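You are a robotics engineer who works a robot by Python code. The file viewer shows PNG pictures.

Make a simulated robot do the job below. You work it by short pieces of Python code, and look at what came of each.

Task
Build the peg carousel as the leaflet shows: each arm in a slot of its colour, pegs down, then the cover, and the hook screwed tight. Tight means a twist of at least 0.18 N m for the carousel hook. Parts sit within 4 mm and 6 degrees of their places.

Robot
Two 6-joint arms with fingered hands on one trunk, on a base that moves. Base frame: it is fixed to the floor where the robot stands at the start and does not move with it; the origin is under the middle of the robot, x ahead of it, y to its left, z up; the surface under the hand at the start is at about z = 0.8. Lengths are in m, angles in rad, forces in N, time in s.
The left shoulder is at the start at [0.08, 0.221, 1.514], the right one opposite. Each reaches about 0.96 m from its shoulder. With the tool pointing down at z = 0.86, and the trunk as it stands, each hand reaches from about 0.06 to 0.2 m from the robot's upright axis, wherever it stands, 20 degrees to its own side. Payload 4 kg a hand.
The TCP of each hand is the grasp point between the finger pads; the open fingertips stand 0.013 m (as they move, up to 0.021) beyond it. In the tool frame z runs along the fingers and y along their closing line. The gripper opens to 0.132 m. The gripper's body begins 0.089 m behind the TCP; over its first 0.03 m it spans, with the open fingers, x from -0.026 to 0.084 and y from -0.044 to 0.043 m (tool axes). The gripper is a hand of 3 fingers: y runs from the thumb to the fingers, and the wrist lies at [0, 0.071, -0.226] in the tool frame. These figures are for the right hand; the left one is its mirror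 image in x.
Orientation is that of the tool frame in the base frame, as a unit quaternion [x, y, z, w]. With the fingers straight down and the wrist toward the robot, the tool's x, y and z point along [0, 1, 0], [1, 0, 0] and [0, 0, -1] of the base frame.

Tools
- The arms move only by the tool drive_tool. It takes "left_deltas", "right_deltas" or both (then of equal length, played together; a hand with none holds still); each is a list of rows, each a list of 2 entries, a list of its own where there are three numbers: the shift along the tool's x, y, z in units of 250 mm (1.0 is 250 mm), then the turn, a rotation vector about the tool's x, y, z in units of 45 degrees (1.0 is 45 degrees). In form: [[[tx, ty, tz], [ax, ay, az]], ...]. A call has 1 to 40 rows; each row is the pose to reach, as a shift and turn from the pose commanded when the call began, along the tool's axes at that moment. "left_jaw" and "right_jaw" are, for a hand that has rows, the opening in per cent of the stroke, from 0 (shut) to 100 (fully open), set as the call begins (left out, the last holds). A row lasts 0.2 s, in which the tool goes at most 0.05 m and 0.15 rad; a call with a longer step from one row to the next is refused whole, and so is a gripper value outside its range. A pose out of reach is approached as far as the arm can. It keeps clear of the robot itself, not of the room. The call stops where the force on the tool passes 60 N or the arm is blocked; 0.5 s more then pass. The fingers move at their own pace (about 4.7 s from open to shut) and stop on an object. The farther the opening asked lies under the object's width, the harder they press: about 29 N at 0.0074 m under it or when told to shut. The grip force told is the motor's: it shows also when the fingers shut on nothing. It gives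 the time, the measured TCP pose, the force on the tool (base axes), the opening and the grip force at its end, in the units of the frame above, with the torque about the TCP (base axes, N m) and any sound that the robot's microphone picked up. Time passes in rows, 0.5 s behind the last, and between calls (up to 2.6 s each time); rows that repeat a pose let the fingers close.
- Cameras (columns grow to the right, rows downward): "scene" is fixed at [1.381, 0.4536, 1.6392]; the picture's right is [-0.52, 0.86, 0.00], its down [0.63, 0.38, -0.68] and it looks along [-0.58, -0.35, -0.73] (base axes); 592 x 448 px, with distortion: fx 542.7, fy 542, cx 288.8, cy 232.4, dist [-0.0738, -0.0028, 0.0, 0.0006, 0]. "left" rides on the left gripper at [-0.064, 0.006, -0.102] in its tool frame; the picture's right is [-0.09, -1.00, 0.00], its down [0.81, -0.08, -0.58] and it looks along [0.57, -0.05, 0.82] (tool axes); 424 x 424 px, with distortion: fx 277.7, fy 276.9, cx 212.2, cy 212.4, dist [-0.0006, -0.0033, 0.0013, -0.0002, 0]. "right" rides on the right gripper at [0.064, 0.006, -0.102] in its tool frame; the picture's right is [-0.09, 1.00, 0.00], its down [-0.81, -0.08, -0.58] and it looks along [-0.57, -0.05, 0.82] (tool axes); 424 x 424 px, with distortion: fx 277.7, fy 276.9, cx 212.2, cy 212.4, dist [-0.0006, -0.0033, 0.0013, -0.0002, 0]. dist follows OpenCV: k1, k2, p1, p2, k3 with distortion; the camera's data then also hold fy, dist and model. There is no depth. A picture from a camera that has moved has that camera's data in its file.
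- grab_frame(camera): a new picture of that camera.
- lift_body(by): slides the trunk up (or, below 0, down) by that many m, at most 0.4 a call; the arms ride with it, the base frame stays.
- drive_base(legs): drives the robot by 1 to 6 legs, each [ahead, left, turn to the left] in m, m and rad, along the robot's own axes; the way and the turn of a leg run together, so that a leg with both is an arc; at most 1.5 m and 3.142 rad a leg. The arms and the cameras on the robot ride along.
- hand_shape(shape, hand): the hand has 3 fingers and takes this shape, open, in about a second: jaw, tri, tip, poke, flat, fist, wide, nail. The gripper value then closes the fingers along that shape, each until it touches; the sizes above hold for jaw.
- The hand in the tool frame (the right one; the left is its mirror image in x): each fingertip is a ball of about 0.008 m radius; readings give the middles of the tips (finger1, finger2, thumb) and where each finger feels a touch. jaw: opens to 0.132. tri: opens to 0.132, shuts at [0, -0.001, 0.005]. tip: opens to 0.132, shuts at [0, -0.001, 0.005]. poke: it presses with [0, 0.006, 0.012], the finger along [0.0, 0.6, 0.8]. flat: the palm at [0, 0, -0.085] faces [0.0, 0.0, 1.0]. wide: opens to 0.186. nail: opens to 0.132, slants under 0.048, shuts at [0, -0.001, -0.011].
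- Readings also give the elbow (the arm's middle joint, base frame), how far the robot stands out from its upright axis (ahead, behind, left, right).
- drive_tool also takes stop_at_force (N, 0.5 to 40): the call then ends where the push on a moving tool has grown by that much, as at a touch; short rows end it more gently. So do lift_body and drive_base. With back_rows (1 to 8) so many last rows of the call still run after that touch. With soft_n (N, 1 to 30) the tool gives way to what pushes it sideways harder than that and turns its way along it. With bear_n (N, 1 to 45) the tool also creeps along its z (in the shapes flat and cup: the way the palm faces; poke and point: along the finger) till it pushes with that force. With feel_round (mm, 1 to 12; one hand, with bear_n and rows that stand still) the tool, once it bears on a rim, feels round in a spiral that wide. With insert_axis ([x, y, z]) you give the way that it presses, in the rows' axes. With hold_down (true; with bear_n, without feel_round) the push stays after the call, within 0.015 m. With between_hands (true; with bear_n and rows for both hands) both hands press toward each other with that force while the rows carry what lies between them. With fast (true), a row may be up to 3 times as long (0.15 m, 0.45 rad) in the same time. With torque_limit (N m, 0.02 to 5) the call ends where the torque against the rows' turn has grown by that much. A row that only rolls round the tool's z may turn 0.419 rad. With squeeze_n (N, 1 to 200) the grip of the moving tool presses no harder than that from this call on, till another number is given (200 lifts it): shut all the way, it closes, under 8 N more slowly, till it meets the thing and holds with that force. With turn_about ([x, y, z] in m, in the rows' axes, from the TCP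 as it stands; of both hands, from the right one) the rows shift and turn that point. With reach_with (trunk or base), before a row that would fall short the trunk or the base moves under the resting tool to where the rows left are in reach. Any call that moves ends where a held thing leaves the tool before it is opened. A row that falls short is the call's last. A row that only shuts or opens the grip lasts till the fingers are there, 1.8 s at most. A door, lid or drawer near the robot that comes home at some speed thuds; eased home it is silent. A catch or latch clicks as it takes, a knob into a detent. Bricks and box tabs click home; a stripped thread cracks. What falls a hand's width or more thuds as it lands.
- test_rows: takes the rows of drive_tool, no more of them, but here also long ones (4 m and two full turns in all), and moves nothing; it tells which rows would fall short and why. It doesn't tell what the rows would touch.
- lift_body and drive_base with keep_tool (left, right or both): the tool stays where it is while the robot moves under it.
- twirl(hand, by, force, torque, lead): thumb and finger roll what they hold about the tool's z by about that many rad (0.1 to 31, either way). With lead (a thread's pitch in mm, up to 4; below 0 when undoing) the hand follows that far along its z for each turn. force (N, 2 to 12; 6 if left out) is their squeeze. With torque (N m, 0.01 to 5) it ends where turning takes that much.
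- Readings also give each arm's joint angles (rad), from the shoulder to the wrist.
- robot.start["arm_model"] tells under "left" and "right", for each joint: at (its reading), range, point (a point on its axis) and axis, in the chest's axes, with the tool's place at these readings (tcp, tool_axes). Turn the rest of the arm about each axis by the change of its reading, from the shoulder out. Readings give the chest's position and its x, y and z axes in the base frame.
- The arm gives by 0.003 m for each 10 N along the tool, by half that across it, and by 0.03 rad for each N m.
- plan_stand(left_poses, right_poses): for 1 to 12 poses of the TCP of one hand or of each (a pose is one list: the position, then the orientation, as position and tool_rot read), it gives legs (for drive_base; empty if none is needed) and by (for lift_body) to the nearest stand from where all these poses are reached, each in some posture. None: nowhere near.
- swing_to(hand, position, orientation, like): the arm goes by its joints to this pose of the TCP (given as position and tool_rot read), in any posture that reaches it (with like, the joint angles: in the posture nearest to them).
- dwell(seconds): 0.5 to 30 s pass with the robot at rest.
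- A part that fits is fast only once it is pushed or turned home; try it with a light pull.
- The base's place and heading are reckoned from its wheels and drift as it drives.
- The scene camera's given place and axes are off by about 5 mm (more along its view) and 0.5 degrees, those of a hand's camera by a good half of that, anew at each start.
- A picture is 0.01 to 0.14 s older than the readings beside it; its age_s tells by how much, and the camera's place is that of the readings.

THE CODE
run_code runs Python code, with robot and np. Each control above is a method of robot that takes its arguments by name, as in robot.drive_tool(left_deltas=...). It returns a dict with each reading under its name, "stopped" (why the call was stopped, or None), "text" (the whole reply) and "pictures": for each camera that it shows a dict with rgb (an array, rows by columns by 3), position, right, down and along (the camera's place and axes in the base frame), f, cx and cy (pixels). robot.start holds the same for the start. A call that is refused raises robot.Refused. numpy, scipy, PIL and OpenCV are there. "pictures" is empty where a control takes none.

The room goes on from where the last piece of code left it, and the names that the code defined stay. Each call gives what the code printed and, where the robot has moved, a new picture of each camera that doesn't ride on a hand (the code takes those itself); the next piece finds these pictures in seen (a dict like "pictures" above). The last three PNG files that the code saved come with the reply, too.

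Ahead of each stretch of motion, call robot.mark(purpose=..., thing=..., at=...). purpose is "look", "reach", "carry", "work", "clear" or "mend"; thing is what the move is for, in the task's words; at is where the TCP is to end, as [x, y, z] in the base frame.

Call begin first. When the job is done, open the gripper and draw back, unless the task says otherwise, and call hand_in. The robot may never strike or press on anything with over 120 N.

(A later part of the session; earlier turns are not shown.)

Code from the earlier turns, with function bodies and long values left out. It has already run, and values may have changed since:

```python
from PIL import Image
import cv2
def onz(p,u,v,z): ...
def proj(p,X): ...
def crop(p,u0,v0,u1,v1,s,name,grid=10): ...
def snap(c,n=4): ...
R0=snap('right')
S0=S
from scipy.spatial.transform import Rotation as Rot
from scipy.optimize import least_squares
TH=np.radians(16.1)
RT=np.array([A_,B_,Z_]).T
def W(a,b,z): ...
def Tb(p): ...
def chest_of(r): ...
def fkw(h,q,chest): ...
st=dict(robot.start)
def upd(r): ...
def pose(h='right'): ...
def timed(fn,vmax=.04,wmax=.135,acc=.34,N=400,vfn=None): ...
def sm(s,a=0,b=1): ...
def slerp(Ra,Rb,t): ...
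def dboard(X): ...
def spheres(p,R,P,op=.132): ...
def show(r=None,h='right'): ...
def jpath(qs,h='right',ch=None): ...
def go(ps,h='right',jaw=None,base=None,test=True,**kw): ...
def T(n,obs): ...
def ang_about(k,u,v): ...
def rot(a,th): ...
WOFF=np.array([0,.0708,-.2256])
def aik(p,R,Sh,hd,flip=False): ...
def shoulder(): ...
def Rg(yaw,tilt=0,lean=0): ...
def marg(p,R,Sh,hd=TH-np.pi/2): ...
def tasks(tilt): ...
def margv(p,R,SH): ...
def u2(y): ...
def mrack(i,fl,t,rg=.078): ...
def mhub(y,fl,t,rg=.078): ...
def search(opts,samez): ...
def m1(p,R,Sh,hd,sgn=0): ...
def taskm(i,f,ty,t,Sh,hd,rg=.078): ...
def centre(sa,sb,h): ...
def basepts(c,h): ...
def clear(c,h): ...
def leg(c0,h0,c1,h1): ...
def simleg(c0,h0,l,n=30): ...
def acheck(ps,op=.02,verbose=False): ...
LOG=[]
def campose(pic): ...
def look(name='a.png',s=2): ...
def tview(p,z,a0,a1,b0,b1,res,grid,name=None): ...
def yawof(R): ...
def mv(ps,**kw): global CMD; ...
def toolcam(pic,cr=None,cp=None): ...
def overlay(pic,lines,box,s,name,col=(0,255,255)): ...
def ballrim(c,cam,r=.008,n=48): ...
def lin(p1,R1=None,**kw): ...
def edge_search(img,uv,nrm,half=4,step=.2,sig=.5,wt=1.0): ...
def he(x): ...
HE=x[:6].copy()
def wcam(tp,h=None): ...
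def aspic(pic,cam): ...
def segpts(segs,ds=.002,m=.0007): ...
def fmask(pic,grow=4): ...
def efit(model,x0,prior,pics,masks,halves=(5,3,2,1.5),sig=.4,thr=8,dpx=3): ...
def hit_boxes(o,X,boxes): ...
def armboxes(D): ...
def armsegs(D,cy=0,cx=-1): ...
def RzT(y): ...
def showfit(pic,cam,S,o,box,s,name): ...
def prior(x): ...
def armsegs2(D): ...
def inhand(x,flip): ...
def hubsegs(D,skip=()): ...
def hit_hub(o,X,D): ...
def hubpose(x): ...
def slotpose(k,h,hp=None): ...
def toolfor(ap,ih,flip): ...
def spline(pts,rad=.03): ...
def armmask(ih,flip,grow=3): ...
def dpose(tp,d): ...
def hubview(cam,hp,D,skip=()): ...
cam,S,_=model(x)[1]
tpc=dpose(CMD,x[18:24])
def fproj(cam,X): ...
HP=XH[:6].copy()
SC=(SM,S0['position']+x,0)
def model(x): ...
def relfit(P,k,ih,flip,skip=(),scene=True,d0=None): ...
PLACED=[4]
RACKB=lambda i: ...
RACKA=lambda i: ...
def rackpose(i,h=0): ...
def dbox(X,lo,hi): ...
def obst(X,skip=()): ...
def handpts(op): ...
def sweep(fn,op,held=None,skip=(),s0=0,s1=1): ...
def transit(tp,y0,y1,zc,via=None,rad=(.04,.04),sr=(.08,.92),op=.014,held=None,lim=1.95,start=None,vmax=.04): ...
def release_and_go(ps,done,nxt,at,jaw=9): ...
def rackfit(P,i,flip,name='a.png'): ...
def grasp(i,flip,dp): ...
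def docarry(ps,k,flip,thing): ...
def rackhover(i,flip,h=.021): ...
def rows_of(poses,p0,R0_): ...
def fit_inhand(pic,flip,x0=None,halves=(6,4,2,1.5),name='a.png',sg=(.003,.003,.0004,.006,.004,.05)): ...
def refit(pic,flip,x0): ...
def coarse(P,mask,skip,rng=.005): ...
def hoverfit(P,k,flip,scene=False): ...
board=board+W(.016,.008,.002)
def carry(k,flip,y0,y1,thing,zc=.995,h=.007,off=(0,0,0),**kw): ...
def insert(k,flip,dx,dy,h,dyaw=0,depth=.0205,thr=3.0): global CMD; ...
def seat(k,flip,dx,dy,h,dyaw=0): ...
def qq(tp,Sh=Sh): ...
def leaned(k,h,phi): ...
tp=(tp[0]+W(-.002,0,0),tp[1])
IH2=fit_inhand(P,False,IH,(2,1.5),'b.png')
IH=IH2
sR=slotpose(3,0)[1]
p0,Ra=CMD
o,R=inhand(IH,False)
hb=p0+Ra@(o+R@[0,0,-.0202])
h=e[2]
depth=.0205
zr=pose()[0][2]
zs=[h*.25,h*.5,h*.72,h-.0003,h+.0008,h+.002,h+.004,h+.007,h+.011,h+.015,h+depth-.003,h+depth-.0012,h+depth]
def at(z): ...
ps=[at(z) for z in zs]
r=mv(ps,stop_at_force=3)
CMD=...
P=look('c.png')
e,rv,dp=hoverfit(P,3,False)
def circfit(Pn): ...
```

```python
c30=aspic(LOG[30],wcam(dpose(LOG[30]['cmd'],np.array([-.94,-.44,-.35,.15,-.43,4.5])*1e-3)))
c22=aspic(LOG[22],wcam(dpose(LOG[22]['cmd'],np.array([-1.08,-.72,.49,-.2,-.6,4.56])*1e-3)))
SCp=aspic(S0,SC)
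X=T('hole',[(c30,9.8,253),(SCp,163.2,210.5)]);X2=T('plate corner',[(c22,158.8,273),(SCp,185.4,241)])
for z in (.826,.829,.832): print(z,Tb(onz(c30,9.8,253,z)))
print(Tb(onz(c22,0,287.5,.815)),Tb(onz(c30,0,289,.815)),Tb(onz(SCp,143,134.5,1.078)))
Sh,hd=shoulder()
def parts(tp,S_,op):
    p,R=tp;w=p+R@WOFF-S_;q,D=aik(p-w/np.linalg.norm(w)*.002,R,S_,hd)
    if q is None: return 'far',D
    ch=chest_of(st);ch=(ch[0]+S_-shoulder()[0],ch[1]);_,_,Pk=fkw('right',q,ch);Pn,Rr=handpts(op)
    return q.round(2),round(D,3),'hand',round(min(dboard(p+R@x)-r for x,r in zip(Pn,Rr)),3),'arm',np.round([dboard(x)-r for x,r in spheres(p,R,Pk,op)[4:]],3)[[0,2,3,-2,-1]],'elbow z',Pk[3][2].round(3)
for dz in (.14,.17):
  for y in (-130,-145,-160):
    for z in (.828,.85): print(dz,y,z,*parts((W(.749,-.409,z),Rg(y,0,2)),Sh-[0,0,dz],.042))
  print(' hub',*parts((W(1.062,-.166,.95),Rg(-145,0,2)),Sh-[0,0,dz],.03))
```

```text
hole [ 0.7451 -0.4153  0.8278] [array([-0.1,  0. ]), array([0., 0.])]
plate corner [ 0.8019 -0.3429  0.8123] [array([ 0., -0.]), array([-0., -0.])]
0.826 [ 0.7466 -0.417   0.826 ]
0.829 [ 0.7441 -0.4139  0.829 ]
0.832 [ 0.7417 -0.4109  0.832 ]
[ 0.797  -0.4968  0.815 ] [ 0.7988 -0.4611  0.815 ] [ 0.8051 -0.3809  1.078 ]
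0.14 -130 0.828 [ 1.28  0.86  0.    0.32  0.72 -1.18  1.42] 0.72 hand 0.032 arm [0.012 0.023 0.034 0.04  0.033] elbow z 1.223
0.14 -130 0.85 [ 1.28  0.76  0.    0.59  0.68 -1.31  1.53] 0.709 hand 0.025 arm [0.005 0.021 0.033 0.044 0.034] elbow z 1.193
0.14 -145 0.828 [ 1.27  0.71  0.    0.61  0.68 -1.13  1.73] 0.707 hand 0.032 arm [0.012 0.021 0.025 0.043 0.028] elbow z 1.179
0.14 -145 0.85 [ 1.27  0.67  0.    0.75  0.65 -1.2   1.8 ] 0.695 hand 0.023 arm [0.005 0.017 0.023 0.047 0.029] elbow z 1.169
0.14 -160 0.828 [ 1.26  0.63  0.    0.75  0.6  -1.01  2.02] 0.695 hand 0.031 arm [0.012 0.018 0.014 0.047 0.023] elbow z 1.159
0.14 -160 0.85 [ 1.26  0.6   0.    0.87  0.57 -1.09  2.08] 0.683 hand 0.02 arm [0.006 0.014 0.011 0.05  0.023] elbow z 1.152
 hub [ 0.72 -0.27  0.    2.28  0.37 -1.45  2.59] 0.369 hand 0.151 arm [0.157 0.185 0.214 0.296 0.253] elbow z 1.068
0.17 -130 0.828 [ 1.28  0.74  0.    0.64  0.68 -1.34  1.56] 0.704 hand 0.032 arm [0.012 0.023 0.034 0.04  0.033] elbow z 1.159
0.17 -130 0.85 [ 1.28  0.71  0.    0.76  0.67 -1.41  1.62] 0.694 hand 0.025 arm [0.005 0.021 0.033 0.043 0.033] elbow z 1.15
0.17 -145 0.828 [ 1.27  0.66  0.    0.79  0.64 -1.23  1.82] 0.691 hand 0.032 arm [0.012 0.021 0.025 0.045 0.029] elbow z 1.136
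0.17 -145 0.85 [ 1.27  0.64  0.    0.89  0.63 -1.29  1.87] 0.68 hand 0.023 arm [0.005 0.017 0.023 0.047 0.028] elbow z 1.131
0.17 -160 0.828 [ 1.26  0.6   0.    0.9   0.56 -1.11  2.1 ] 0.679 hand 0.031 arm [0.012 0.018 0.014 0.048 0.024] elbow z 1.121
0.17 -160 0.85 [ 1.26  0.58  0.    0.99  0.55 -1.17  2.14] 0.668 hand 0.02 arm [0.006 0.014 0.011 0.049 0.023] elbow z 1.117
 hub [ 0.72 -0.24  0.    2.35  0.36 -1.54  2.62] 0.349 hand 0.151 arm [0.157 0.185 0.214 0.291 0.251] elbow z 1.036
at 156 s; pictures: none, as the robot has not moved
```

```python
COV=np.array([.7451,-.4153,.828])
tp=(W(.755,-.255,1.055),Rg(-135,0,2.5));p0,Ra=CMD
ps=transit(tp,-45,-135,1.0,rad=(.07,.15),sr=(.06,.85),op=.038,lim=1.96)
def smooth(ps,n=3):
    Pn=np.array([p for p,R in ps])
    return Pn
acheck(ps,.038,True)
robot.mark(purpose='clear',thing='blue arm',at=CMD[0].tolist())
r=mv([CMD],jaw=10)
robot.mark(purpose='reach',thing='cover',at=W(*COV).tolist())
r=mv(ps,jaw=29);z0=r['chest position'][2]
P=look('c.png')
crop(snap('scene',6),110,260,340,448,5,'b.png')
```

```text
lean max 9.2 end need [0. 0.] {'n': 17, 'board': 0.082, 'margin': 0.04, 'D': 0.567, 'dq': 0.11, 'q': array([ 1.44,  0.27,  0.  ,  1.57,  0.66, -1.75,  1.79])} {'slot4': (0.016, 0.0), 'slot2': (0.0232, 0.0), 'slot3': (0.0139, 0.03)}
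[ 0.997 -0.1    0.905] [ 0.98 -0.26  0.    1.74  0.35 -1.95  0.55] 0.521 0.197
[ 0.997 -0.1    0.924] [ 0.98 -0.3   0.    1.83  0.36 -1.95  0.57] 0.498 0.213
[ 0.995 -0.101  0.951] [ 1.   -0.34  0.    1.94  0.4  -1.95  0.66] 0.469 0.214
[ 0.985 -0.108  0.978] [ 1.04 -0.35  0.    2.03  0.45 -1.95  0.77] 0.445 0.207
[ 0.968 -0.118  0.993] [ 1.1  -0.32  0.    2.05  0.49 -1.96  0.87] 0.439 0.193
[ 0.95  -0.13   0.999] [ 1.15 -0.28  0.    2.03  0.52 -1.95  0.97] 0.444 0.177
[ 0.932 -0.142  1.   ] [ 1.19 -0.22  0.    1.98  0.56 -1.95  1.07] 0.457 0.16
[ 0.915 -0.153  1.   ] [ 1.23 -0.16  0.    1.93  0.59 -1.95  1.18] 0.472 0.143
[ 0.898 -0.164  1.   ] [ 1.27 -0.11  0.    1.87  0.62 -1.93  1.29] 0.487 0.128
[ 0.88  -0.175  1.   ] [ 1.3  -0.06  0.    1.82  0.64 -1.89  1.39] 0.501 0.115
[ 0.861 -0.187  1.   ] [ 1.33 -0.01  0.    1.77  0.65 -1.84  1.49] 0.514 0.104
[ 0.84  -0.201  1.002] [ 1.36  0.04  0.    1.72  0.66 -1.78  1.58] 0.526 0.095
[ 0.816 -0.216  1.005] [ 1.39  0.09  0.    1.66  0.66 -1.72  1.67] 0.54 0.09
[ 0.785 -0.236  1.014] [ 1.41  0.17  0.    1.59  0.65 -1.67  1.76] 0.556 0.094
[ 0.764 -0.249  1.029] [ 1.43  0.23  0.    1.55  0.66 -1.69  1.76] 0.567 0.084
[ 0.756 -0.254  1.045] [ 1.44  0.27  0.    1.55  0.66 -1.73  1.78] 0.565 0.082
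[ 0.755 -0.255  1.055] [ 1.44  0.27  0.    1.57  0.66 -1.75  1.79] 0.561 0.084
t 157.5 stop None | tab [ 0.9952 -0.0975  0.8975] yaw -45.05 z [-0.03  -0.105 -0.994] F [-0.2, -1.1, 0.5] T [-0.01, -0.02, 0.0] open 0.0127 grip 0.1
t 162.2 stop None | tab [ 0.7554 -0.2527  1.0575] yaw -135.01 z [-0.034  0.026 -0.999] F [0.3, 0.4, 0.7] T [0.0, 0.01, -0.01] open 0.0383 grip 0.0
# 38 read-cmd [0.4496 2.2913 2.5   ] [1.1307 5.1014 0.422 ] | cam-cmd [-1.3806 -0.0051  1.8972] [ 3.051   7.0609 -2.1205]
at 162 s; pictures: scene, c.png, b.png
```

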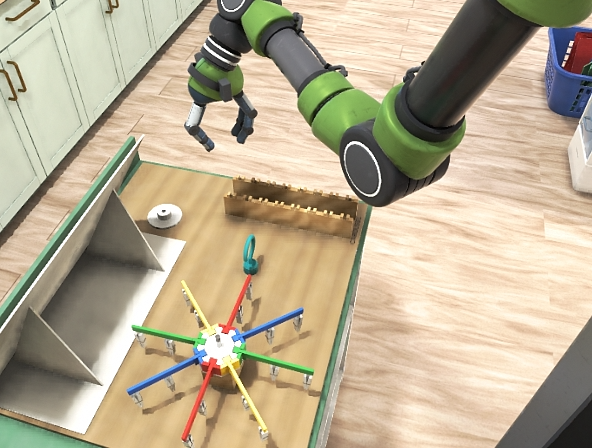

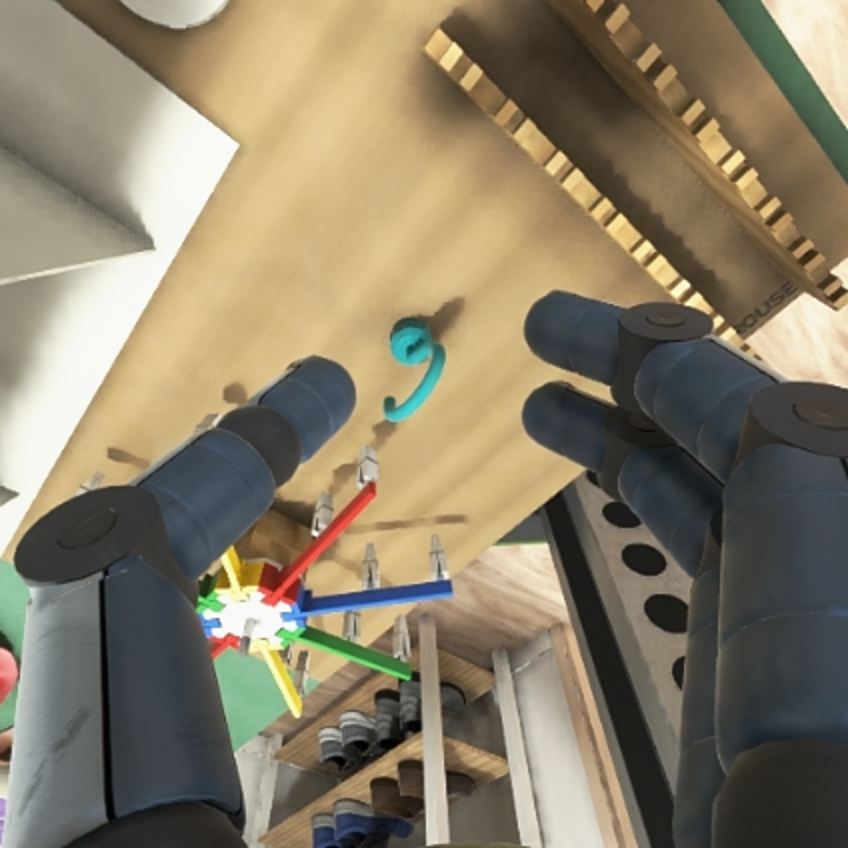

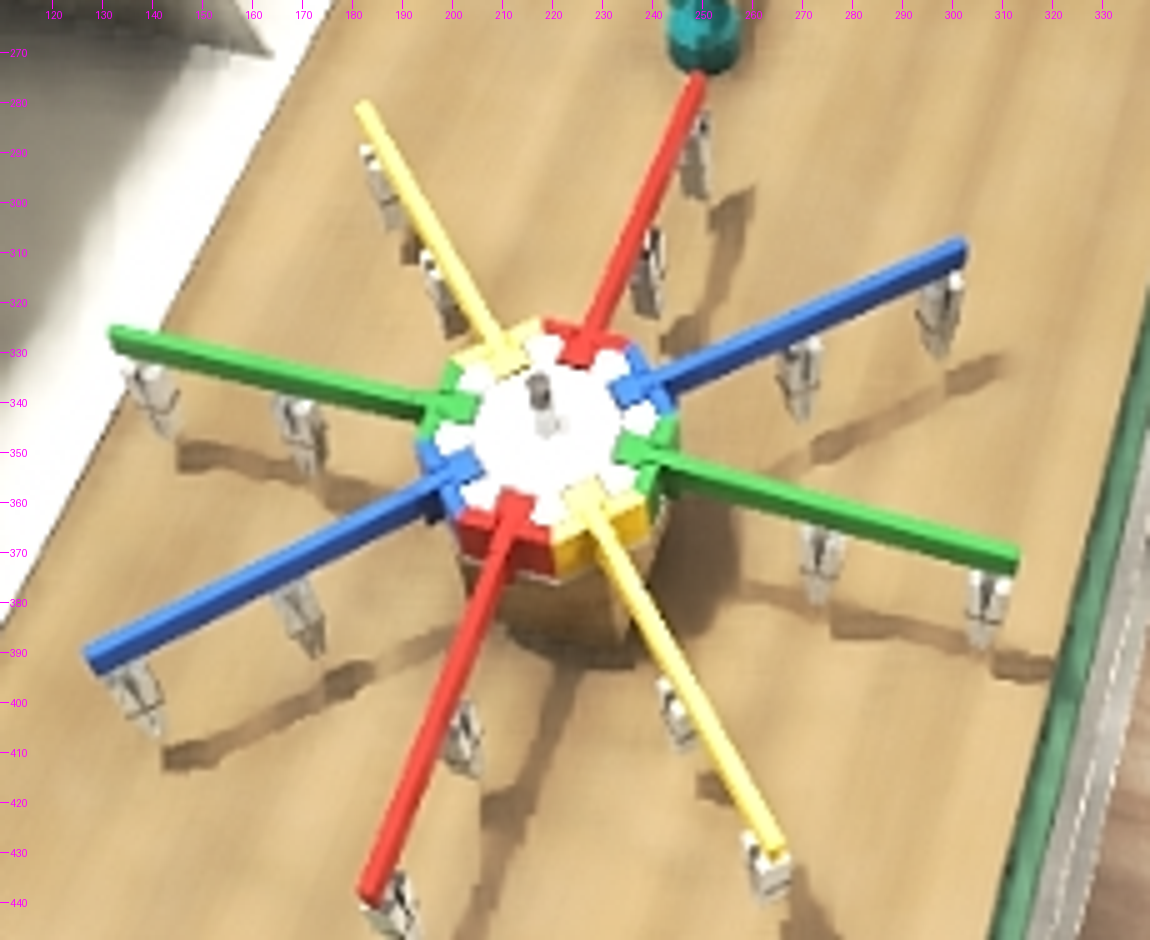

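```python
Sh,hd=shoulder();d=Rot.from_euler('z',-hd).apply(W(.665,.152,0)-np.r_[Sh[:2],0]);print(d)
for t in np.linspace(0,1,5): print(qq(CMD,Sh+(W(.665,.152,Sh[2])-Sh)*t))
robot.mark(purpose='reach',thing='cover',at=W(*COV).tolist())
r=upd(robot.drive_base(legs=[[float(d[0]),float(d[1]),0.0]],keep_tool='right'));print(r['text']);show()
print(Tb(shoulder()[0]),np.degrees(shoulder()[1]-TH),Tb(r['left_position']))
P=look('c.png');Image.fromarray(snap('left')['rgb']).resize((848,848)).save('b.png')
```

```text
[-0.2396 -0.2693  0.    ]
(array([ 1.43,  0.27,  0.  ,  1.58,  0.66, -1.75,  1.79]), np.float64(0.56), np.float64(0.084))
(array([ 1.27,  0.13,  0.  ,  1.76,  0.64, -1.69,  1.95]), np.float64(0.516), np.float64(0.084))
(array([ 1.07,  0.03,  0.  ,  1.88,  0.59, -1.6 ,  2.11]), np.float64(0.484), np.float64(0.084))
(array([ 0.84, -0.02,  0.  ,  1.94,  0.5 , -1.49,  2.31]), np.float64(0.469), np.float64(0.084))
(array([ 0.59, -0.02,  0.  ,  1.94,  0.39, -1.39,  2.52]), np.float64(0.47), np.float64(0.084))
clock: 169.9
left_position: [1.3788, 0.3422, 1.0518]
left_tool_rot: [0.853, 0.46, 0.117, 0.217]
left_force: [-0.2, 0.2, -0.6]
left_torque: [-0.01, -0.01, -0.02]
left_opening: 0.1318
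left_grip_force: 0.1
left_shape: jaw
left_fingertips: [[-0.0116, 0.074, 0.0047], [0.0121, 0.073, 0.0048], [-0.0003, -0.0747, 0.0037]]
left_joint angles: [0.0, 0.644, 0.0, 0.99, 0.0, -1.831, 0.0]
left_elbow: [1.0521, 0.5558, 1.3026]
right_position: [0.7875, -0.0357, 1.0574]
right_tool_rot: [-0.505, 0.863, 0.017, -0.013]
right_force: [0.7, -0.1, -0.7]
right_torque: [-0.04, 0.02, 0.01]
right_opening: 0.0383
right_grip_force: 0.0
right_shape: jaw
right_fingertips: [[0.0119, 0.0272, 0.0056], [-0.0125, 0.0264, 0.0049], [-0.0006, -0.0283, 0.0037]]
right_joint angles: [0.599, -0.033, 0.0, 1.963, 0.391, -1.395, 2.51]
right_elbow: [0.6068, 0.3076, 1.2022]
trunk travel left (down, up): [-0.832, 0.008]
robot x, y, heading: [0.6485, 0.5569, -0.58]
stands out: [0.807, 0.29, 0.292, 0.509]
chest position: [0.6521, 0.5549, 1.58]
chest axes: [[0.8363, -0.5483, -0.0026], [0.5483, 0.8363, 0.0005], [0.0019, -0.0018, 1.0]]
t 169.9 stop None | tab [ 0.7467 -0.2527  1.0574] yaw -135.42 z [-0.034  0.027 -0.999] F [0.7, -0.1, -0.7] T [-0.04, 0.02, 0.01] open 0.0383 grip 0.0
[0.6612 0.1522 1.5801] -49.349889501268166 [ 1.4196 -0.0536  1.0518]
# 39 read-cmd [-8.2865  2.3149  2.4   ] [1.1391 4.9433 7.6196] | cam-cmd [-10.4      0.6602   2.5268] [-0.4949  7.751   5.542 ]
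at 170 s; pictures: scene, c.png, b.png
```

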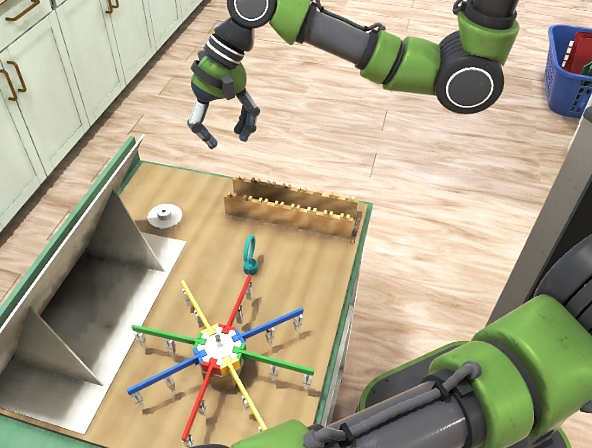

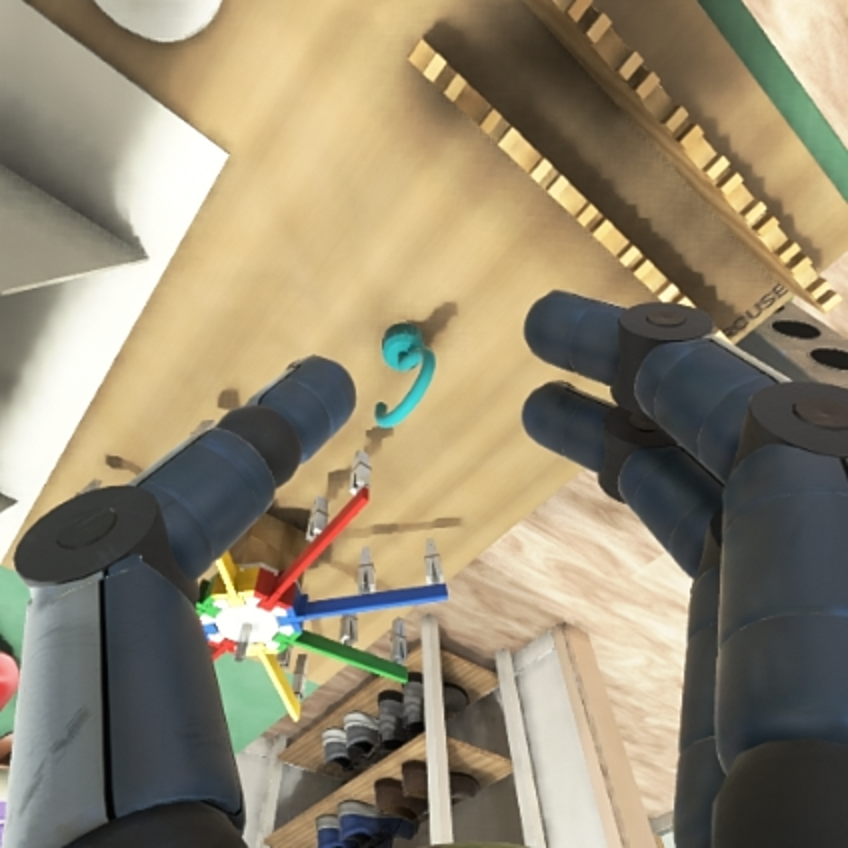

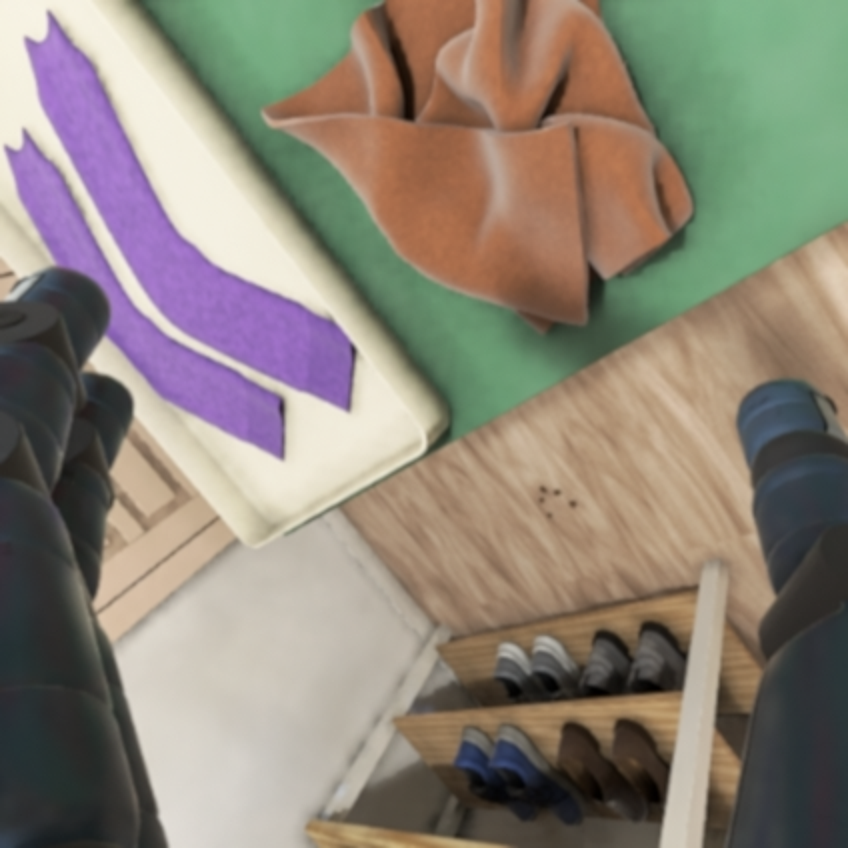

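```python
g0=cv2.cvtColor(LOG[38]['rgb'],cv2.COLOR_RGB2GRAY);g1=cv2.cvtColor(LOG[39]['rgb'],cv2.COLOR_RGB2GRAY)
F=[(119.5,73,.813),(76,123,.815),(213,23,.865),(219,14,.865),(258,67,.866),(300,104,.866),(322,124,.866),(415,150,.865),(375,104,.866),(330,45,.866),(205,170,.825),(186,243,.893),(223,294,.893),(203,334,.893),(148,355,.893),(128,308,.897),(195,202,.875)]
uv0=np.array([f[:2] for f in F],np.float32)
uv1,ok,_=cv2.calcOpticalFlowPyrLK(g0,g1,uv0,uv0+np.float32([-4,3]),winSize=(15,15),maxLevel=1,flags=cv2.OPTFLOW_USE_INITIAL_FLOW)
c38=aspic(LOG[38],wcam(LOG[38]['cmd']));X=np.array([onz(c38,*f) for f in F])
s=least_squares(lambda d:np.r_[(fproj(wcam(dpose(CMD,d)),X)-uv1).ravel()/.3,d[2]/.001,d[3:5]/.003],np.zeros(6),loss='soft_l1',x_scale=1e-3)
print(s.x*1e3,(s.fun[:-3]*.3).round(1))
CMD=dpose(CMD,s.x*[1,1,0,0,0,1]);print(Tb(CMD[0]),yawof(CMD[1]))
Sh,hd=shoulder()
for dz in (.02,.04,.06):
  for y in (-130,-145):
    print(dz,y,*parts((W(*COV),Rg(y,0,2.5)),Sh-[0,0,dz],.04))
print('hub',[(y,qq((W(1.062,-.166,.95),Rg(y,0,2.5)),Sh-[0,0,.055])[0]) for y in (-135,-120,-100,-80)])
```

```text
[-6.5323  2.1949  0.677  -3.4756  2.2019 10.2855] [-0.1 -0.1  0.2 -0.2 -0.2  0.3  0.1  0.3  0.   0.5  0.  -0.1 -0.  -0.2  0.1  0.   0.6 -1.3 -0.  -0.2 -0.1  0.1 -0.1  0.1  0.   0.  -2.1 -0.4 -0.2 -0.   0.1
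  0.2  0.2  0. ]
[ 0.7485 -0.2528  1.055 ] -135.58875412729012
0.02 -130 far 0.728911544466654
0.02 -145 far 0.7218850136123711
0.04 -130 [ 0.64  0.61  0.    0.46  0.72 -0.72  1.87] 0.715 hand 0.03 arm [0.01  0.024 0.036 0.076 0.051] elbow z 1.255
0.04 -145 [ 0.62  0.54  0.    0.59  0.55 -0.61  2.26] 0.708 hand 0.03 arm [0.011 0.022 0.026 0.076 0.045] elbow z 1.238
0.06 -130 [ 0.64  0.53  0.    0.67  0.64 -0.82  1.99] 0.702 hand 0.03 arm [0.01  0.024 0.036 0.078 0.052] elbow z 1.216
0.06 -145 [ 0.62  0.48  0.    0.75  0.48 -0.71  2.34] 0.695 hand 0.03 arm [0.011 0.022 0.026 0.078 0.046] elbow z 1.206
hub [(-135, array([-0.21,  0.18,  0.  ,  1.54, -0.09, -1.08, -3.  ])), (-120, array([-0.17,  0.19,  0.  ,  1.54,  0.11, -1.08,  2.95])), (-100, array([-0.13,  0.21,  0.  ,  1.52,  0.36, -1.17,  2.53])), (-80, array([-0.09,  0.25,  0.  ,  1.46,  0.53, -1.32,  2.17]))]
at 170 s; pictures: none, as the robot has not moved
```

```python
_ob=obst
def obst(X,skip=()):
    d=_ob(X,skip);Xt=X@RT
    d['rails']=dbox(Xt,[.637,-.295,.8],[.708,-.015,.869]);d['leaf']=np.array([dboard(x) for x in X]);return d
board=board-W(.003,0,0)
def trunk(by):
    global CMD
    z0=pose()[0][2];c0=st['chest position'][2];r=upd(robot.lift_body(by=by));show();print('moved',pose()[0][2]-z0,r['chest position'][2]-c0,r['trunk travel left (down, up)'])
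    CMD=(CMD[0]+[0,0,by],CMD[1])
Rc=Rg(-135,0,2.5);ph=W(COV[0],COV[1],.850)-Rc[:,1]*.0015
def fn_(p0,Ra):
    sp=spline([p0,W(.732,-.33,.90),W(.735,-.395,.857),ph],[.08,.02]);return lambda s:(sp(s),slerp(Ra,Rc,s))
sw=sweep(fn_(CMD[0]-[0,0,.055],CMD[1]),.04);print(sw);assert min(v[0] for v in sw.values())>.012
trunk(-.055)
ps=timed(fn_(*CMD),vmax=.03,acc=.25);print(acheck(ps,.04))
r=mv(ps);print(r.get('right_touch'))
P=look('c.png');pc=aspic(P,wcam(CMD));tview(pc,.828,.69,.80,-.47,-.36,.00012,.01,'a.png')
```

```text
{'table': (0.0237, 1.0), 'rails': (0.0231, 0.68), 'leaf': (0.0187, 1.0)}
t 171.2 stop None | tab [ 0.7469 -0.2531  1.003 ] yaw -135.42 z [-0.033  0.023 -0.999] F [0.6, -0.6, 0.7] T [0.0, 0.02, 0.01] open 0.0383 grip 0.0
moved -0.054400000000000004 -0.05500000000000016 [-0.777, 0.063]
{'n': 11, 'board': 0.001, 'margin': 0.49, 'D': 0.689, 'dq': 0.17, 'q': array([ 0.63,  0.48,  0.  ,  0.81,  0.56, -0.85,  2.15])}
t 174.0 stop None | tab [ 0.7439 -0.4171  0.8532] yaw -134.91 z [-0.031  0.025 -0.999] F [-0.4, 0.5, -0.2] T [0.03, -0.01, -0.02] open 0.0384 grip 0.1
None
# 40 read-cmd [-2.2386 -0.6979  3.2654] [ 3.8895  4.4312 -1.3148] | cam-cmd [-3.8919 -1.963   4.2699] [ 2.0316  7.0215 -4.5183]
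at 174 s; pictures: scene, c.png, a.png
```

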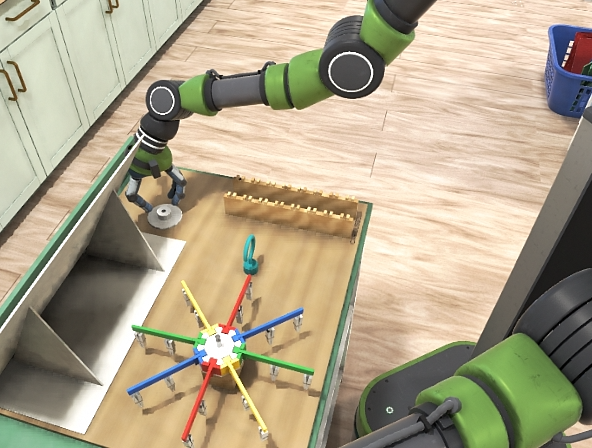

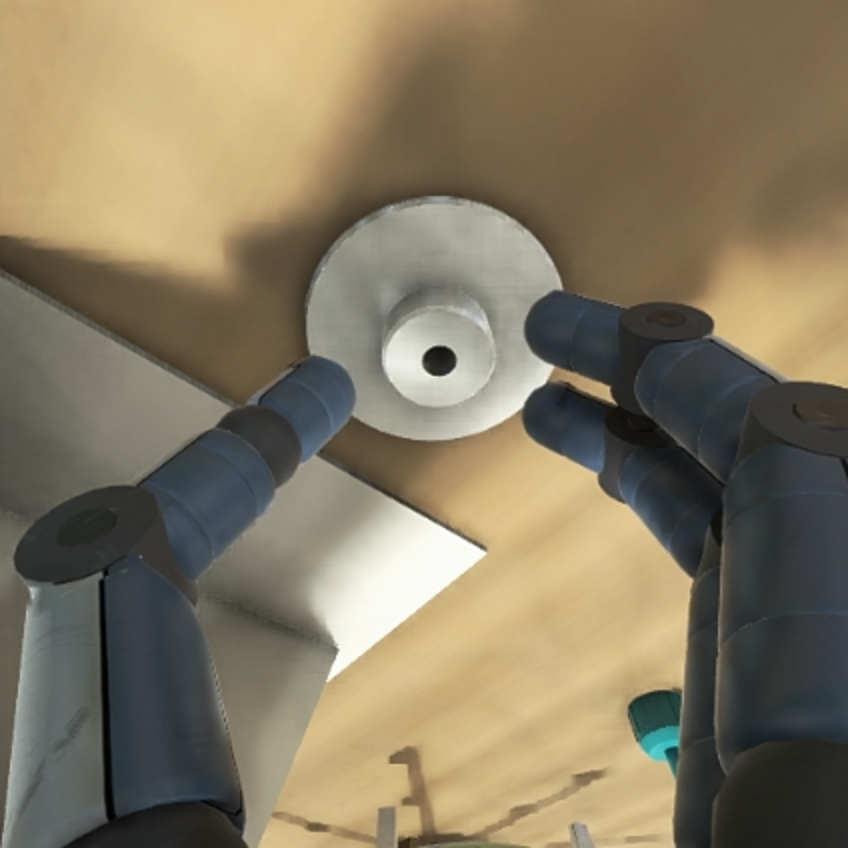

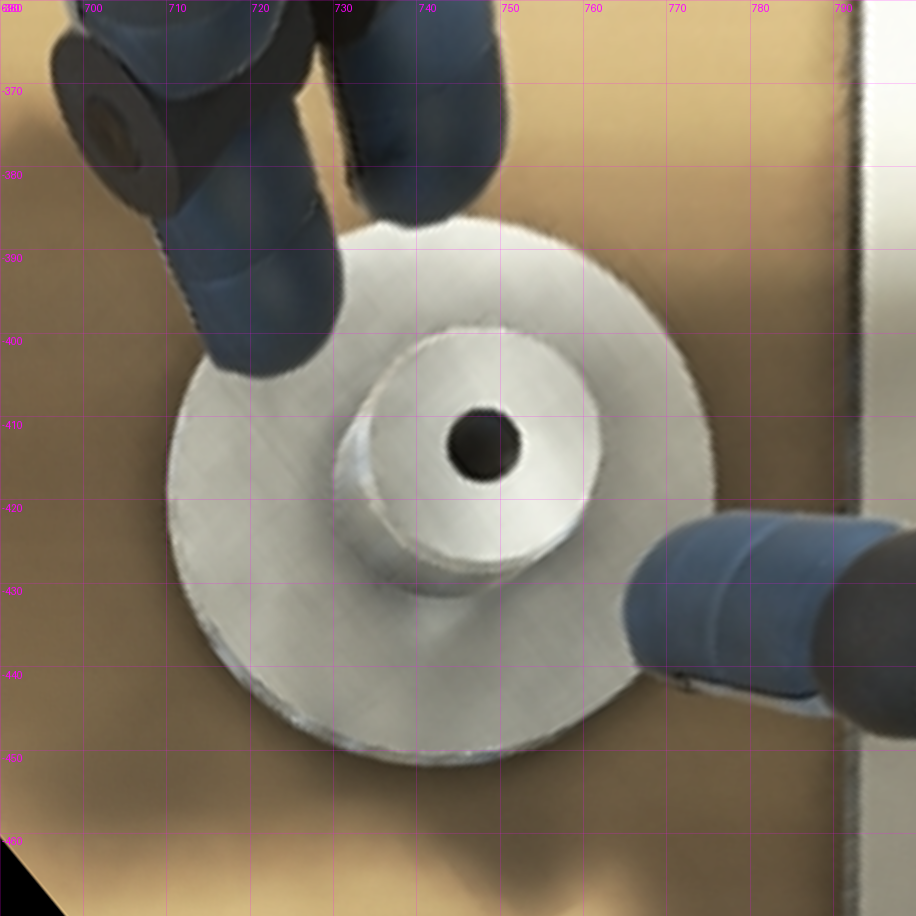

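```python
print(Tb(onz(pc,243,274,.8125)))
def ring(r,z,n=24):
    t=np.linspace(0,2*np.pi,n+1);r=r*(1+.3*(np.pi/n)**2);Pn=np.c_[r*np.cos(t),r*np.sin(t),0*t+z];return np.stack([Pn[:-1],Pn[1:]],1)
def hit_cyl(o,X,r,z0,z1):
    d=X-o;a=(d[:,:2]**2).sum(1);b=d[:,:2]@o[:2];c=o[:2]@o[:2]-r*r;disc=b*b-a*c;sq=np.sqrt(np.maximum(disc,0))
    t1=(z0-o[2])/d[:,2];t2=(z1-o[2])/d[:,2]
    tn=np.maximum((-b-sq)/a,np.minimum(t1,t2));tf=np.minimum(np.minimum((-b+sq)/a,np.maximum(t1,t2)),1);return (disc>0)&(tf-tn>.002)
def covview(cam,o,R,D):
    Rd,t,Rb,H,rh=D;oc=(cam[1]-o)@R
    S=np.concatenate([ring(Rd,t-H,36),ring(Rd,-H,36),ring(Rb,0,24),ring(Rb,t-H,24),ring(rh,0,8)])
    return cam,o+S@R.T,lambda X:~(hit_cyl(oc,(X-o)@R,Rd-.0002,-H,t-H)|hit_cyl(oc,(X-o)@R,Rb-.0002,-H,0))
def model(x):
    o=W(*x[:3]);D=x[3:8]
    return [covview(wcam(dpose(LOG[22]['cmd'],np.array([-1.08,-.72,.49,-.2,-.6,4.56])*1e-3+np.r_[x[14:17],0,0,0])),o,RT,D),covview(wcam(dpose(LOG[30]['cmd'],np.array([-.94,-.44,-.35,.15,-.43,4.5])*1e-3)),o,RT,D),covview((SC[0],SC[1]+x[17:20],0),o,RT,D),covview(wcam(dpose(CMD,x[8:14])),o,RT,D)]
x0=np.r_[COV,.036,.003,.0145,.016,.0045,-.0029,-.002,0,0,0,0,np.zeros(6)];sg=np.r_[[.003]*8,.003,.003,.002,[.004]*3,[.001]*6]
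x,sd,O=efit(model,x0,lambda x:(x-x0)/sg,[LOG[22],LOG[30],S0,P],[fmask(LOG[22]),fmask(LOG[30]),None,fmask(P)],(3,2,1.5),thr=4)
print(x*1e3,'\n',sd*1e3);CD=x[3:8].copy()
cam,S,_=model(x)[3];showfit(P,cam,S,O[3],(145,90,295,230),7,'a.png');XC=x.copy()
tpc=dpose(CMD,x[8:14]);print('boss top in tool',tpc[1].T@(W(*x[:3])-tpc[0])*1e3)
```

```text
[ 0.8035 -0.3416  0.8125]
Traceback (most recent call last):
  File "code77", line 17, in <module>
    x,sd,O=efit(model,x0,lambda x:(x-x0)/sg,[LOG[22],LOG[30],S0,P],[fmask(LOG[22]),fmask(LOG[30]),None,fmask(P)],(3,2,1.5),thr=4)
           ~~~~^^^^^^^^^^^^^^^^^^^^^^^^^^^^^^^^^^^^^^^^^^^^^^^^^^^^^^^^^^^^^^^^^^^^^^^^^^^^^^^^^^^^^^^^^^^^^^^^^^^^^^^^^^^^^^^^^^
  File "code24", line 34, in efit
    I=np.array(I);Tt=np.array(Tt)[:,None];X=S[I,0]*(1-Tt)+S[I,1]*Tt;uv=fproj(cam,X);d=((b-a)/ln[:,None])[I];n=np.stack([-d[:,1],d[:,0]],-1)
                                            ~^^^^^
IndexError: arrays used as indices must be of integer (or boolean) type
at 174 s; pictures: none, as the robot has not moved
```

```python
m3=lambda x:[v for i,v in enumerate(model(x)) if i!=2]
x,sd,O=efit(m3,x0,lambda x:(x-x0)/sg,[LOG[22],LOG[30],P],[fmask(LOG[22]),fmask(LOG[30]),fmask(P)],(3,2,1.5),thr=4)
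print(x*1e3,'\n',sd*1e3);CD=x[3:8].copy()
cam,S,_=model(x)[3];showfit(P,cam,S,O[2],(145,90,295,230),7,'a.png');XC=x.copy()
tpc=dpose(CMD,x[8:14]);print('boss top in tool',tpc[1].T@(W(*x[:3])-tpc[0])*1e3, Tb(W(*x[:3])-tpc[0])*1e3)
```

```text
fit pts [59, 69, 202] med px 0.226
[ 745.282  -415.4833  827.6767   36.1549    2.1934   14.3747   16.6578    4.4854   -1.5629   -1.145    -1.6331   -0.4595   11.0866   -0.2368    0.3265
    1.2764   -0.0911    0.        0.        0.    ] 
 [1.1979 1.4827 1.4646 0.3329 0.1636 0.1479 0.2402 0.1178 0.8513 1.9109 0.6762 3.0418 4.7297 3.8967 0.461  0.6408 0.7404 1.     1.     1.    ]
boss top in tool [-2.1427  0.0342 20.6238] [  0.6853   2.0213 -20.6247]
at 174 s; pictures: a.png
```

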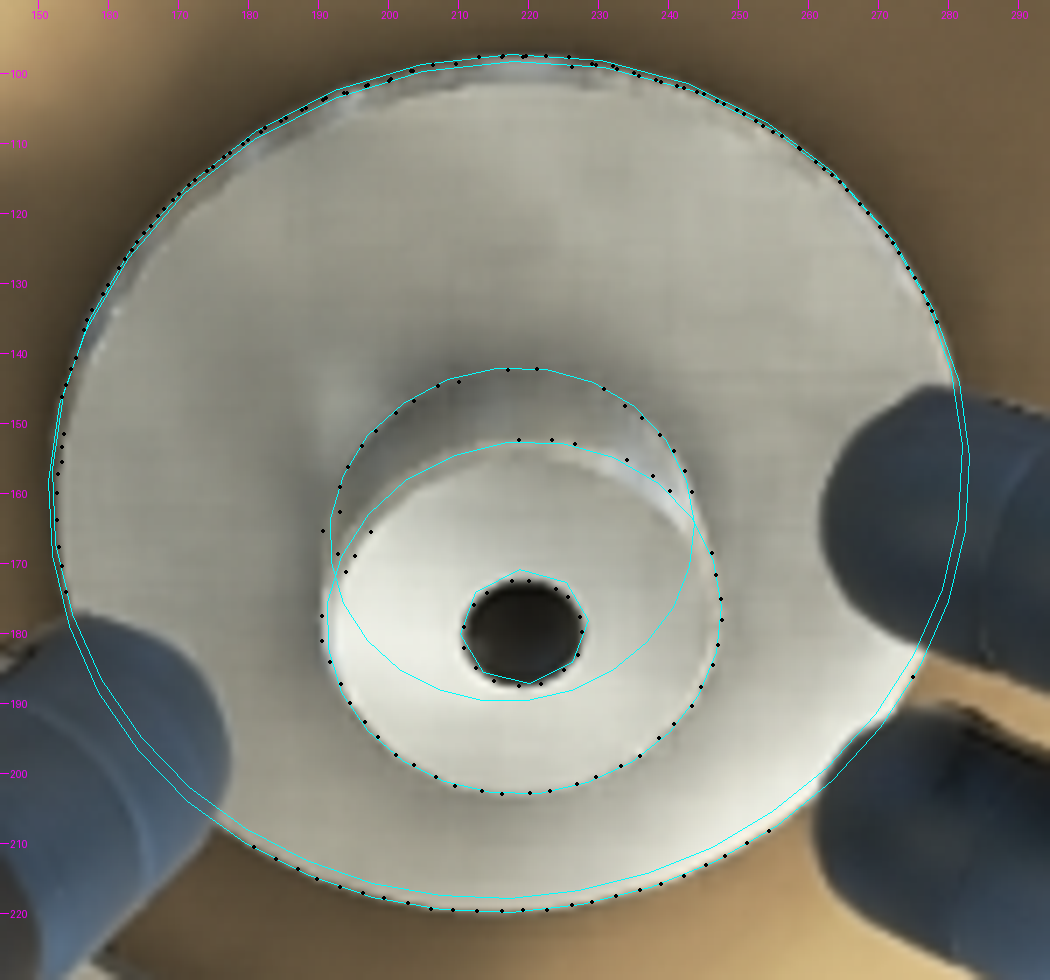

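```python
p0,Ra=CMD;d=W(.0017,.0009,0);zr=pose()[0][2]
ps=[(p0+d*a-[0,0,z],Ra) for a,z in [(.7,.003),(1,.008),(1,.013),(1,.0165),(1,.0188),(1,.0202)]]
r=mv(ps,stop_at_force=3);print(r.get('right_touch'))
if r['stopped']: CMD=(p0+d+[0,0,pose()[0][2]-zr],Ra)
r=mv([CMD],jaw=0,squeeze_n=12);print(r['right_fingertips'],r.get('right_touch'))
P=look('c.png')
CD=np.array([.0362,.0028,.0144,.0167,.0045])
def covin(x): return x[:3],np.diag([1.,-1,-1])@Rot.from_rotvec([x[3],x[4],0]).as_matrix()
def fit_cov(P,x0,name='a.png'):
    model=lambda x:[covview(he(HE),*covin(x),CD)]
    x,sd,O=efit(model,x0,lambda x:(x-x0)/[.003,.003,.003,.05,.05],[P],[fmask(P,1)],(6,4,2,1.5),thr=4)
    print('cover in hand',x*1e3,sd*1e3);cam,S,_=model(x)[0];showfit(P,cam,S,O[0],(130,95,310,270),6,name);return x
CI=fit_cov(P,np.array([0,.0015,0,.044,0]))
```

```text
t 175.6 stop None | tab [ 0.7469 -0.4173  0.8333] yaw -134.91 z [-0.031  0.025 -0.999] F [-0.6, -0.4, 0.2] T [0.01, 0.04, 0.03] open 0.0384 grip 0.0
None
t 177.6 stop None | tab [ 0.7469 -0.4172  0.8332] yaw -134.91 z [-0.031  0.025 -0.999] F [0.0, -0.6, 0.1] T [0.0, -0.01, 0.02] open 0.0218 grip 8.2
[[0.0113, 0.0159, 0.0044], [-0.012, 0.019, 0.0048], [0.0004, -0.0211, 0.0045]] [[0.0066, 0.0104, 0.006], [-0.0092, 0.013, 0.0059], [0.001, -0.0129, 0.0049]]
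# 41 read-cmd [-0.9582 -1.7296  3.4654] [ 3.8895  4.4312 -1.3148] | cam-cmd [-1.9234 -2.7876  4.1434] [ 3.1271  7.4469 -4.0009]
fit pts [178] med px 0.321
cover in hand [ 0.1217  0.1033  1.3026 29.5723  7.9806] [0.0602 0.0992 0.1431 5.7937 3.7492]
at 178 s; pictures: scene, c.png, a.png
```

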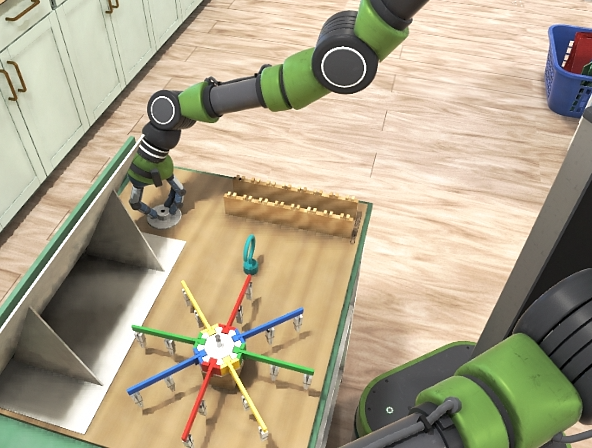

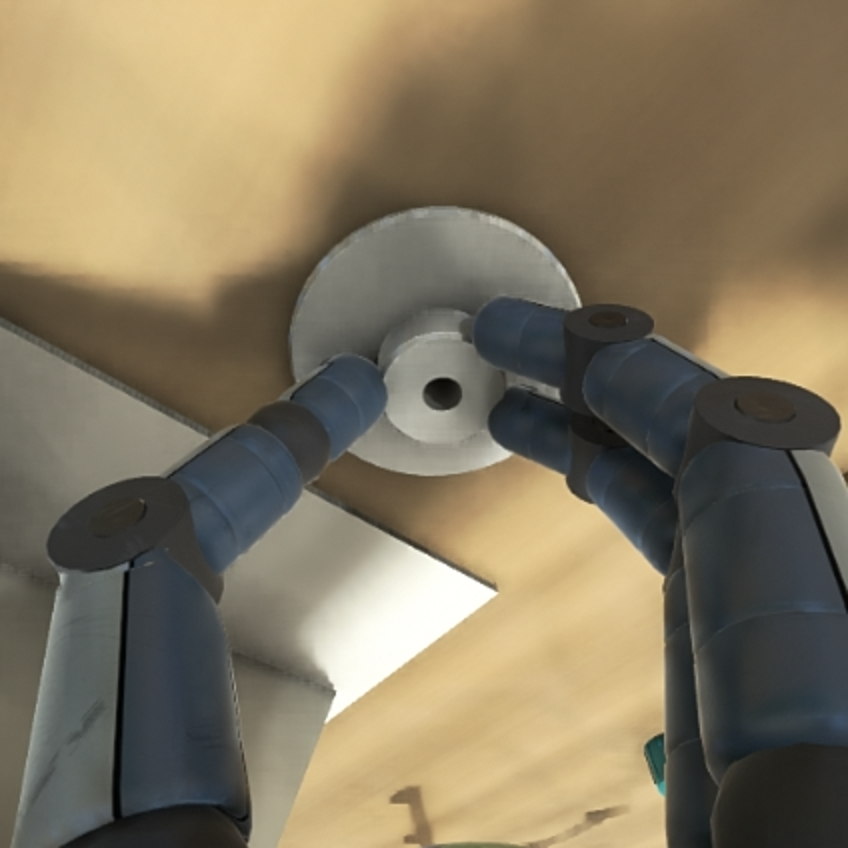

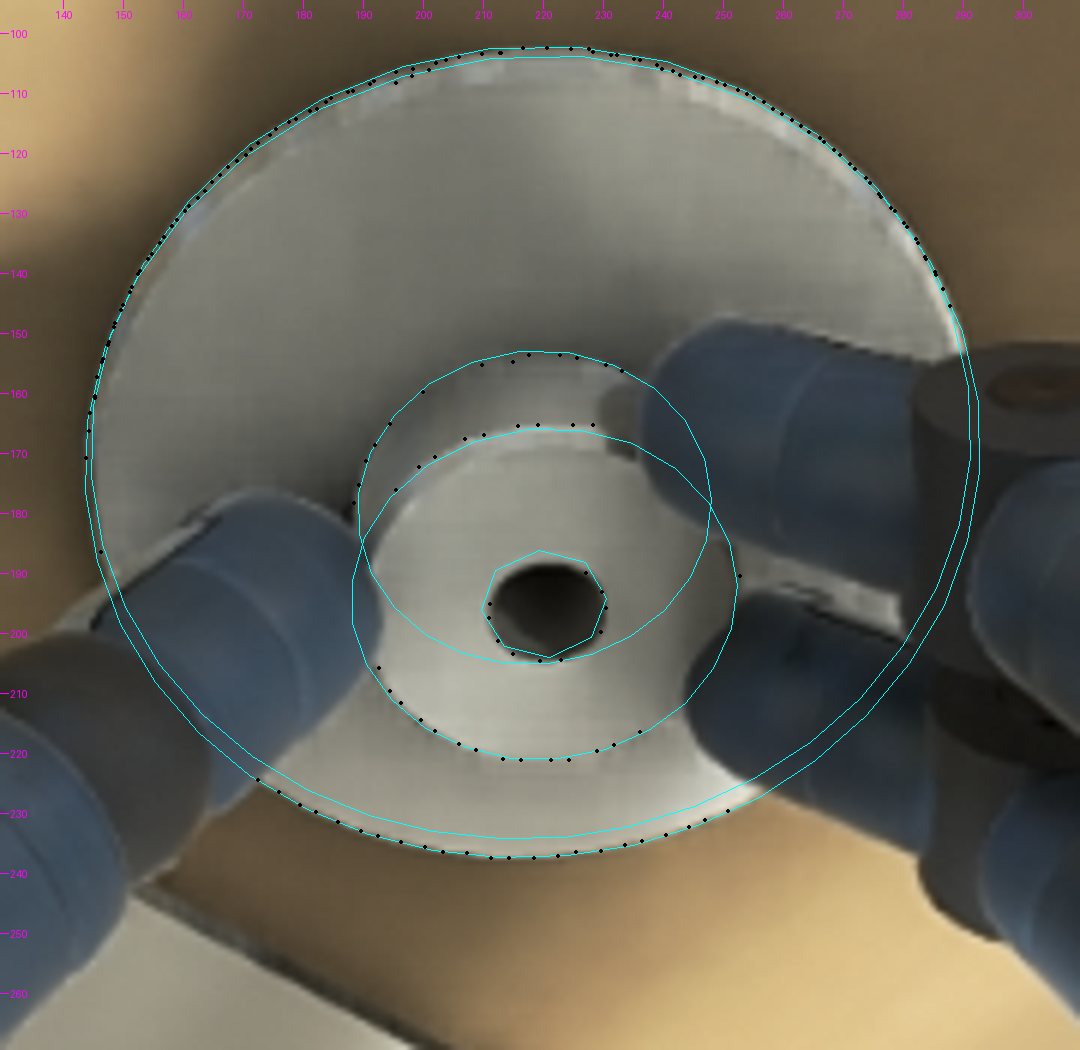

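```python
def sweep2(fn,op,extra=None,skip=(),s0=0,s1=1):
    Pn,Rr=handpts(op)
    if extra is not None: Pn=np.r_[Pn,extra];Rr=np.r_[Rr,np.zeros(len(extra))]
    out={}
    for s in np.linspace(s0,s1,70):
        p,R=fn(s)
        for k,v in obst(p+Pn@R.T,skip).items():
            m=float((v-Rr).min())
            if m<out.get(k,(9,))[0]: out[k]=(round(m,4),round(float(s),2))
    return {k:v for k,v in out.items() if v[0]<.025}
c25=aspic(LOG[25],wcam(dpose(LOG[25]['cmd'],np.array([.4363,-1.0288,-.6582,2.2115,-.3668,.847])*1e-3)))
for z in (.016,.028,.029,.03,.031): print(z,proj(c25,hubpose(HP)[0]+[0,0,z]))
o,R=covin(CI);CP=o+np.r_[ring(.037,-.017,16)[:,0],ring(.02,-.017,8)[:,0],[[0,0,-.017]]]@R.T
YC=-105;Rb=Rg(YC,0,2.2);p1=hubpose(HP)[0]+[0,0,.030+.007+.0167]-Rb@o
p0,Ra=CMD;sp=spline([p0,p0+W(0,0,.014),W(.748,-.36,.862),W(.78,-.29,.93),W(.90,-.24,.965),np.r_[p1[:2],.965],p1],[.008,.03,.05,.06,.012])
fn=lambda s:(sp(s),slerp(Ra,Rb,sm(s,.3,.95)))
sw=sweep2(fn,.022,CP,s0=.02);print(sw)
ps=timed(fn,acc=.25,vfn=lambda p:np.interp(p[2],[.83,.86,.92],[.012,.025,.038]));print(acheck(ps,.022))
assert sw['leaf'][0]>.012
robot.mark(purpose='carry',thing='cover',at=(p1-[0,0,.037]).tolist())
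r=mv(ps);print(r['right_fingertips'],r.get('right_touch'))
P=look('c.png');CI=fit_cov(P,CI);Sx=snap('scene',6);crop(Sx,175,290,265,390,10,'b.png')
```

```text
0.016 [[237.3095 346.4045]]
0.028 [[241.3287 367.8467]]
0.029 [[241.6868 369.7575]]
0.03 [[242.0487 371.6888]]
0.031 [[242.4145 373.6409]]
{'table': (0.0075, 0.02), 'bolt': (0.0027, 1.0), 'rails': (0.0243, 0.15), 'leaf': (0.0227, 0.02)}
{'n': 19, 'board': 0.003, 'margin': 0.36, 'D': 0.701, 'dq': 0.14, 'q': array([-0.14,  0.2 ,  0.  ,  1.53,  0.31, -1.14,  2.63])}
t 182.7 stop None | tab [ 1.0604 -0.1665  0.9542] yaw -104.96 z [-0.041  0.007 -0.999] F [-0.1, -0.1, -1.1] T [-0.01, 0.0, -0.02] open 0.022 grip 8.5
[[0.0121, 0.0148, 0.0048], [-0.012, 0.019, 0.0048], [0.0004, -0.0211, 0.0045]] [[0.0085, 0.0103, 0.0059], [-0.0096, 0.0126, 0.0064], [0.0008, -0.0141, 0.0048]]
# 42 read-cmd [-2.0006 -0.804   2.4623] [-2.6522  3.8592 -0.5286] | cam-cmd [-2.0504 -2.1424  3.1523] [-1.7465  7.187  -2.283 ]
fit pts [177] med px 0.221
cover in hand [ -0.0395  -0.0236   0.9575  40.6348 -25.0426] [0.0423 0.0732 0.13   4.7197 2.9182]
at 183 s; pictures: scene, c.png, a.png, b.png
```

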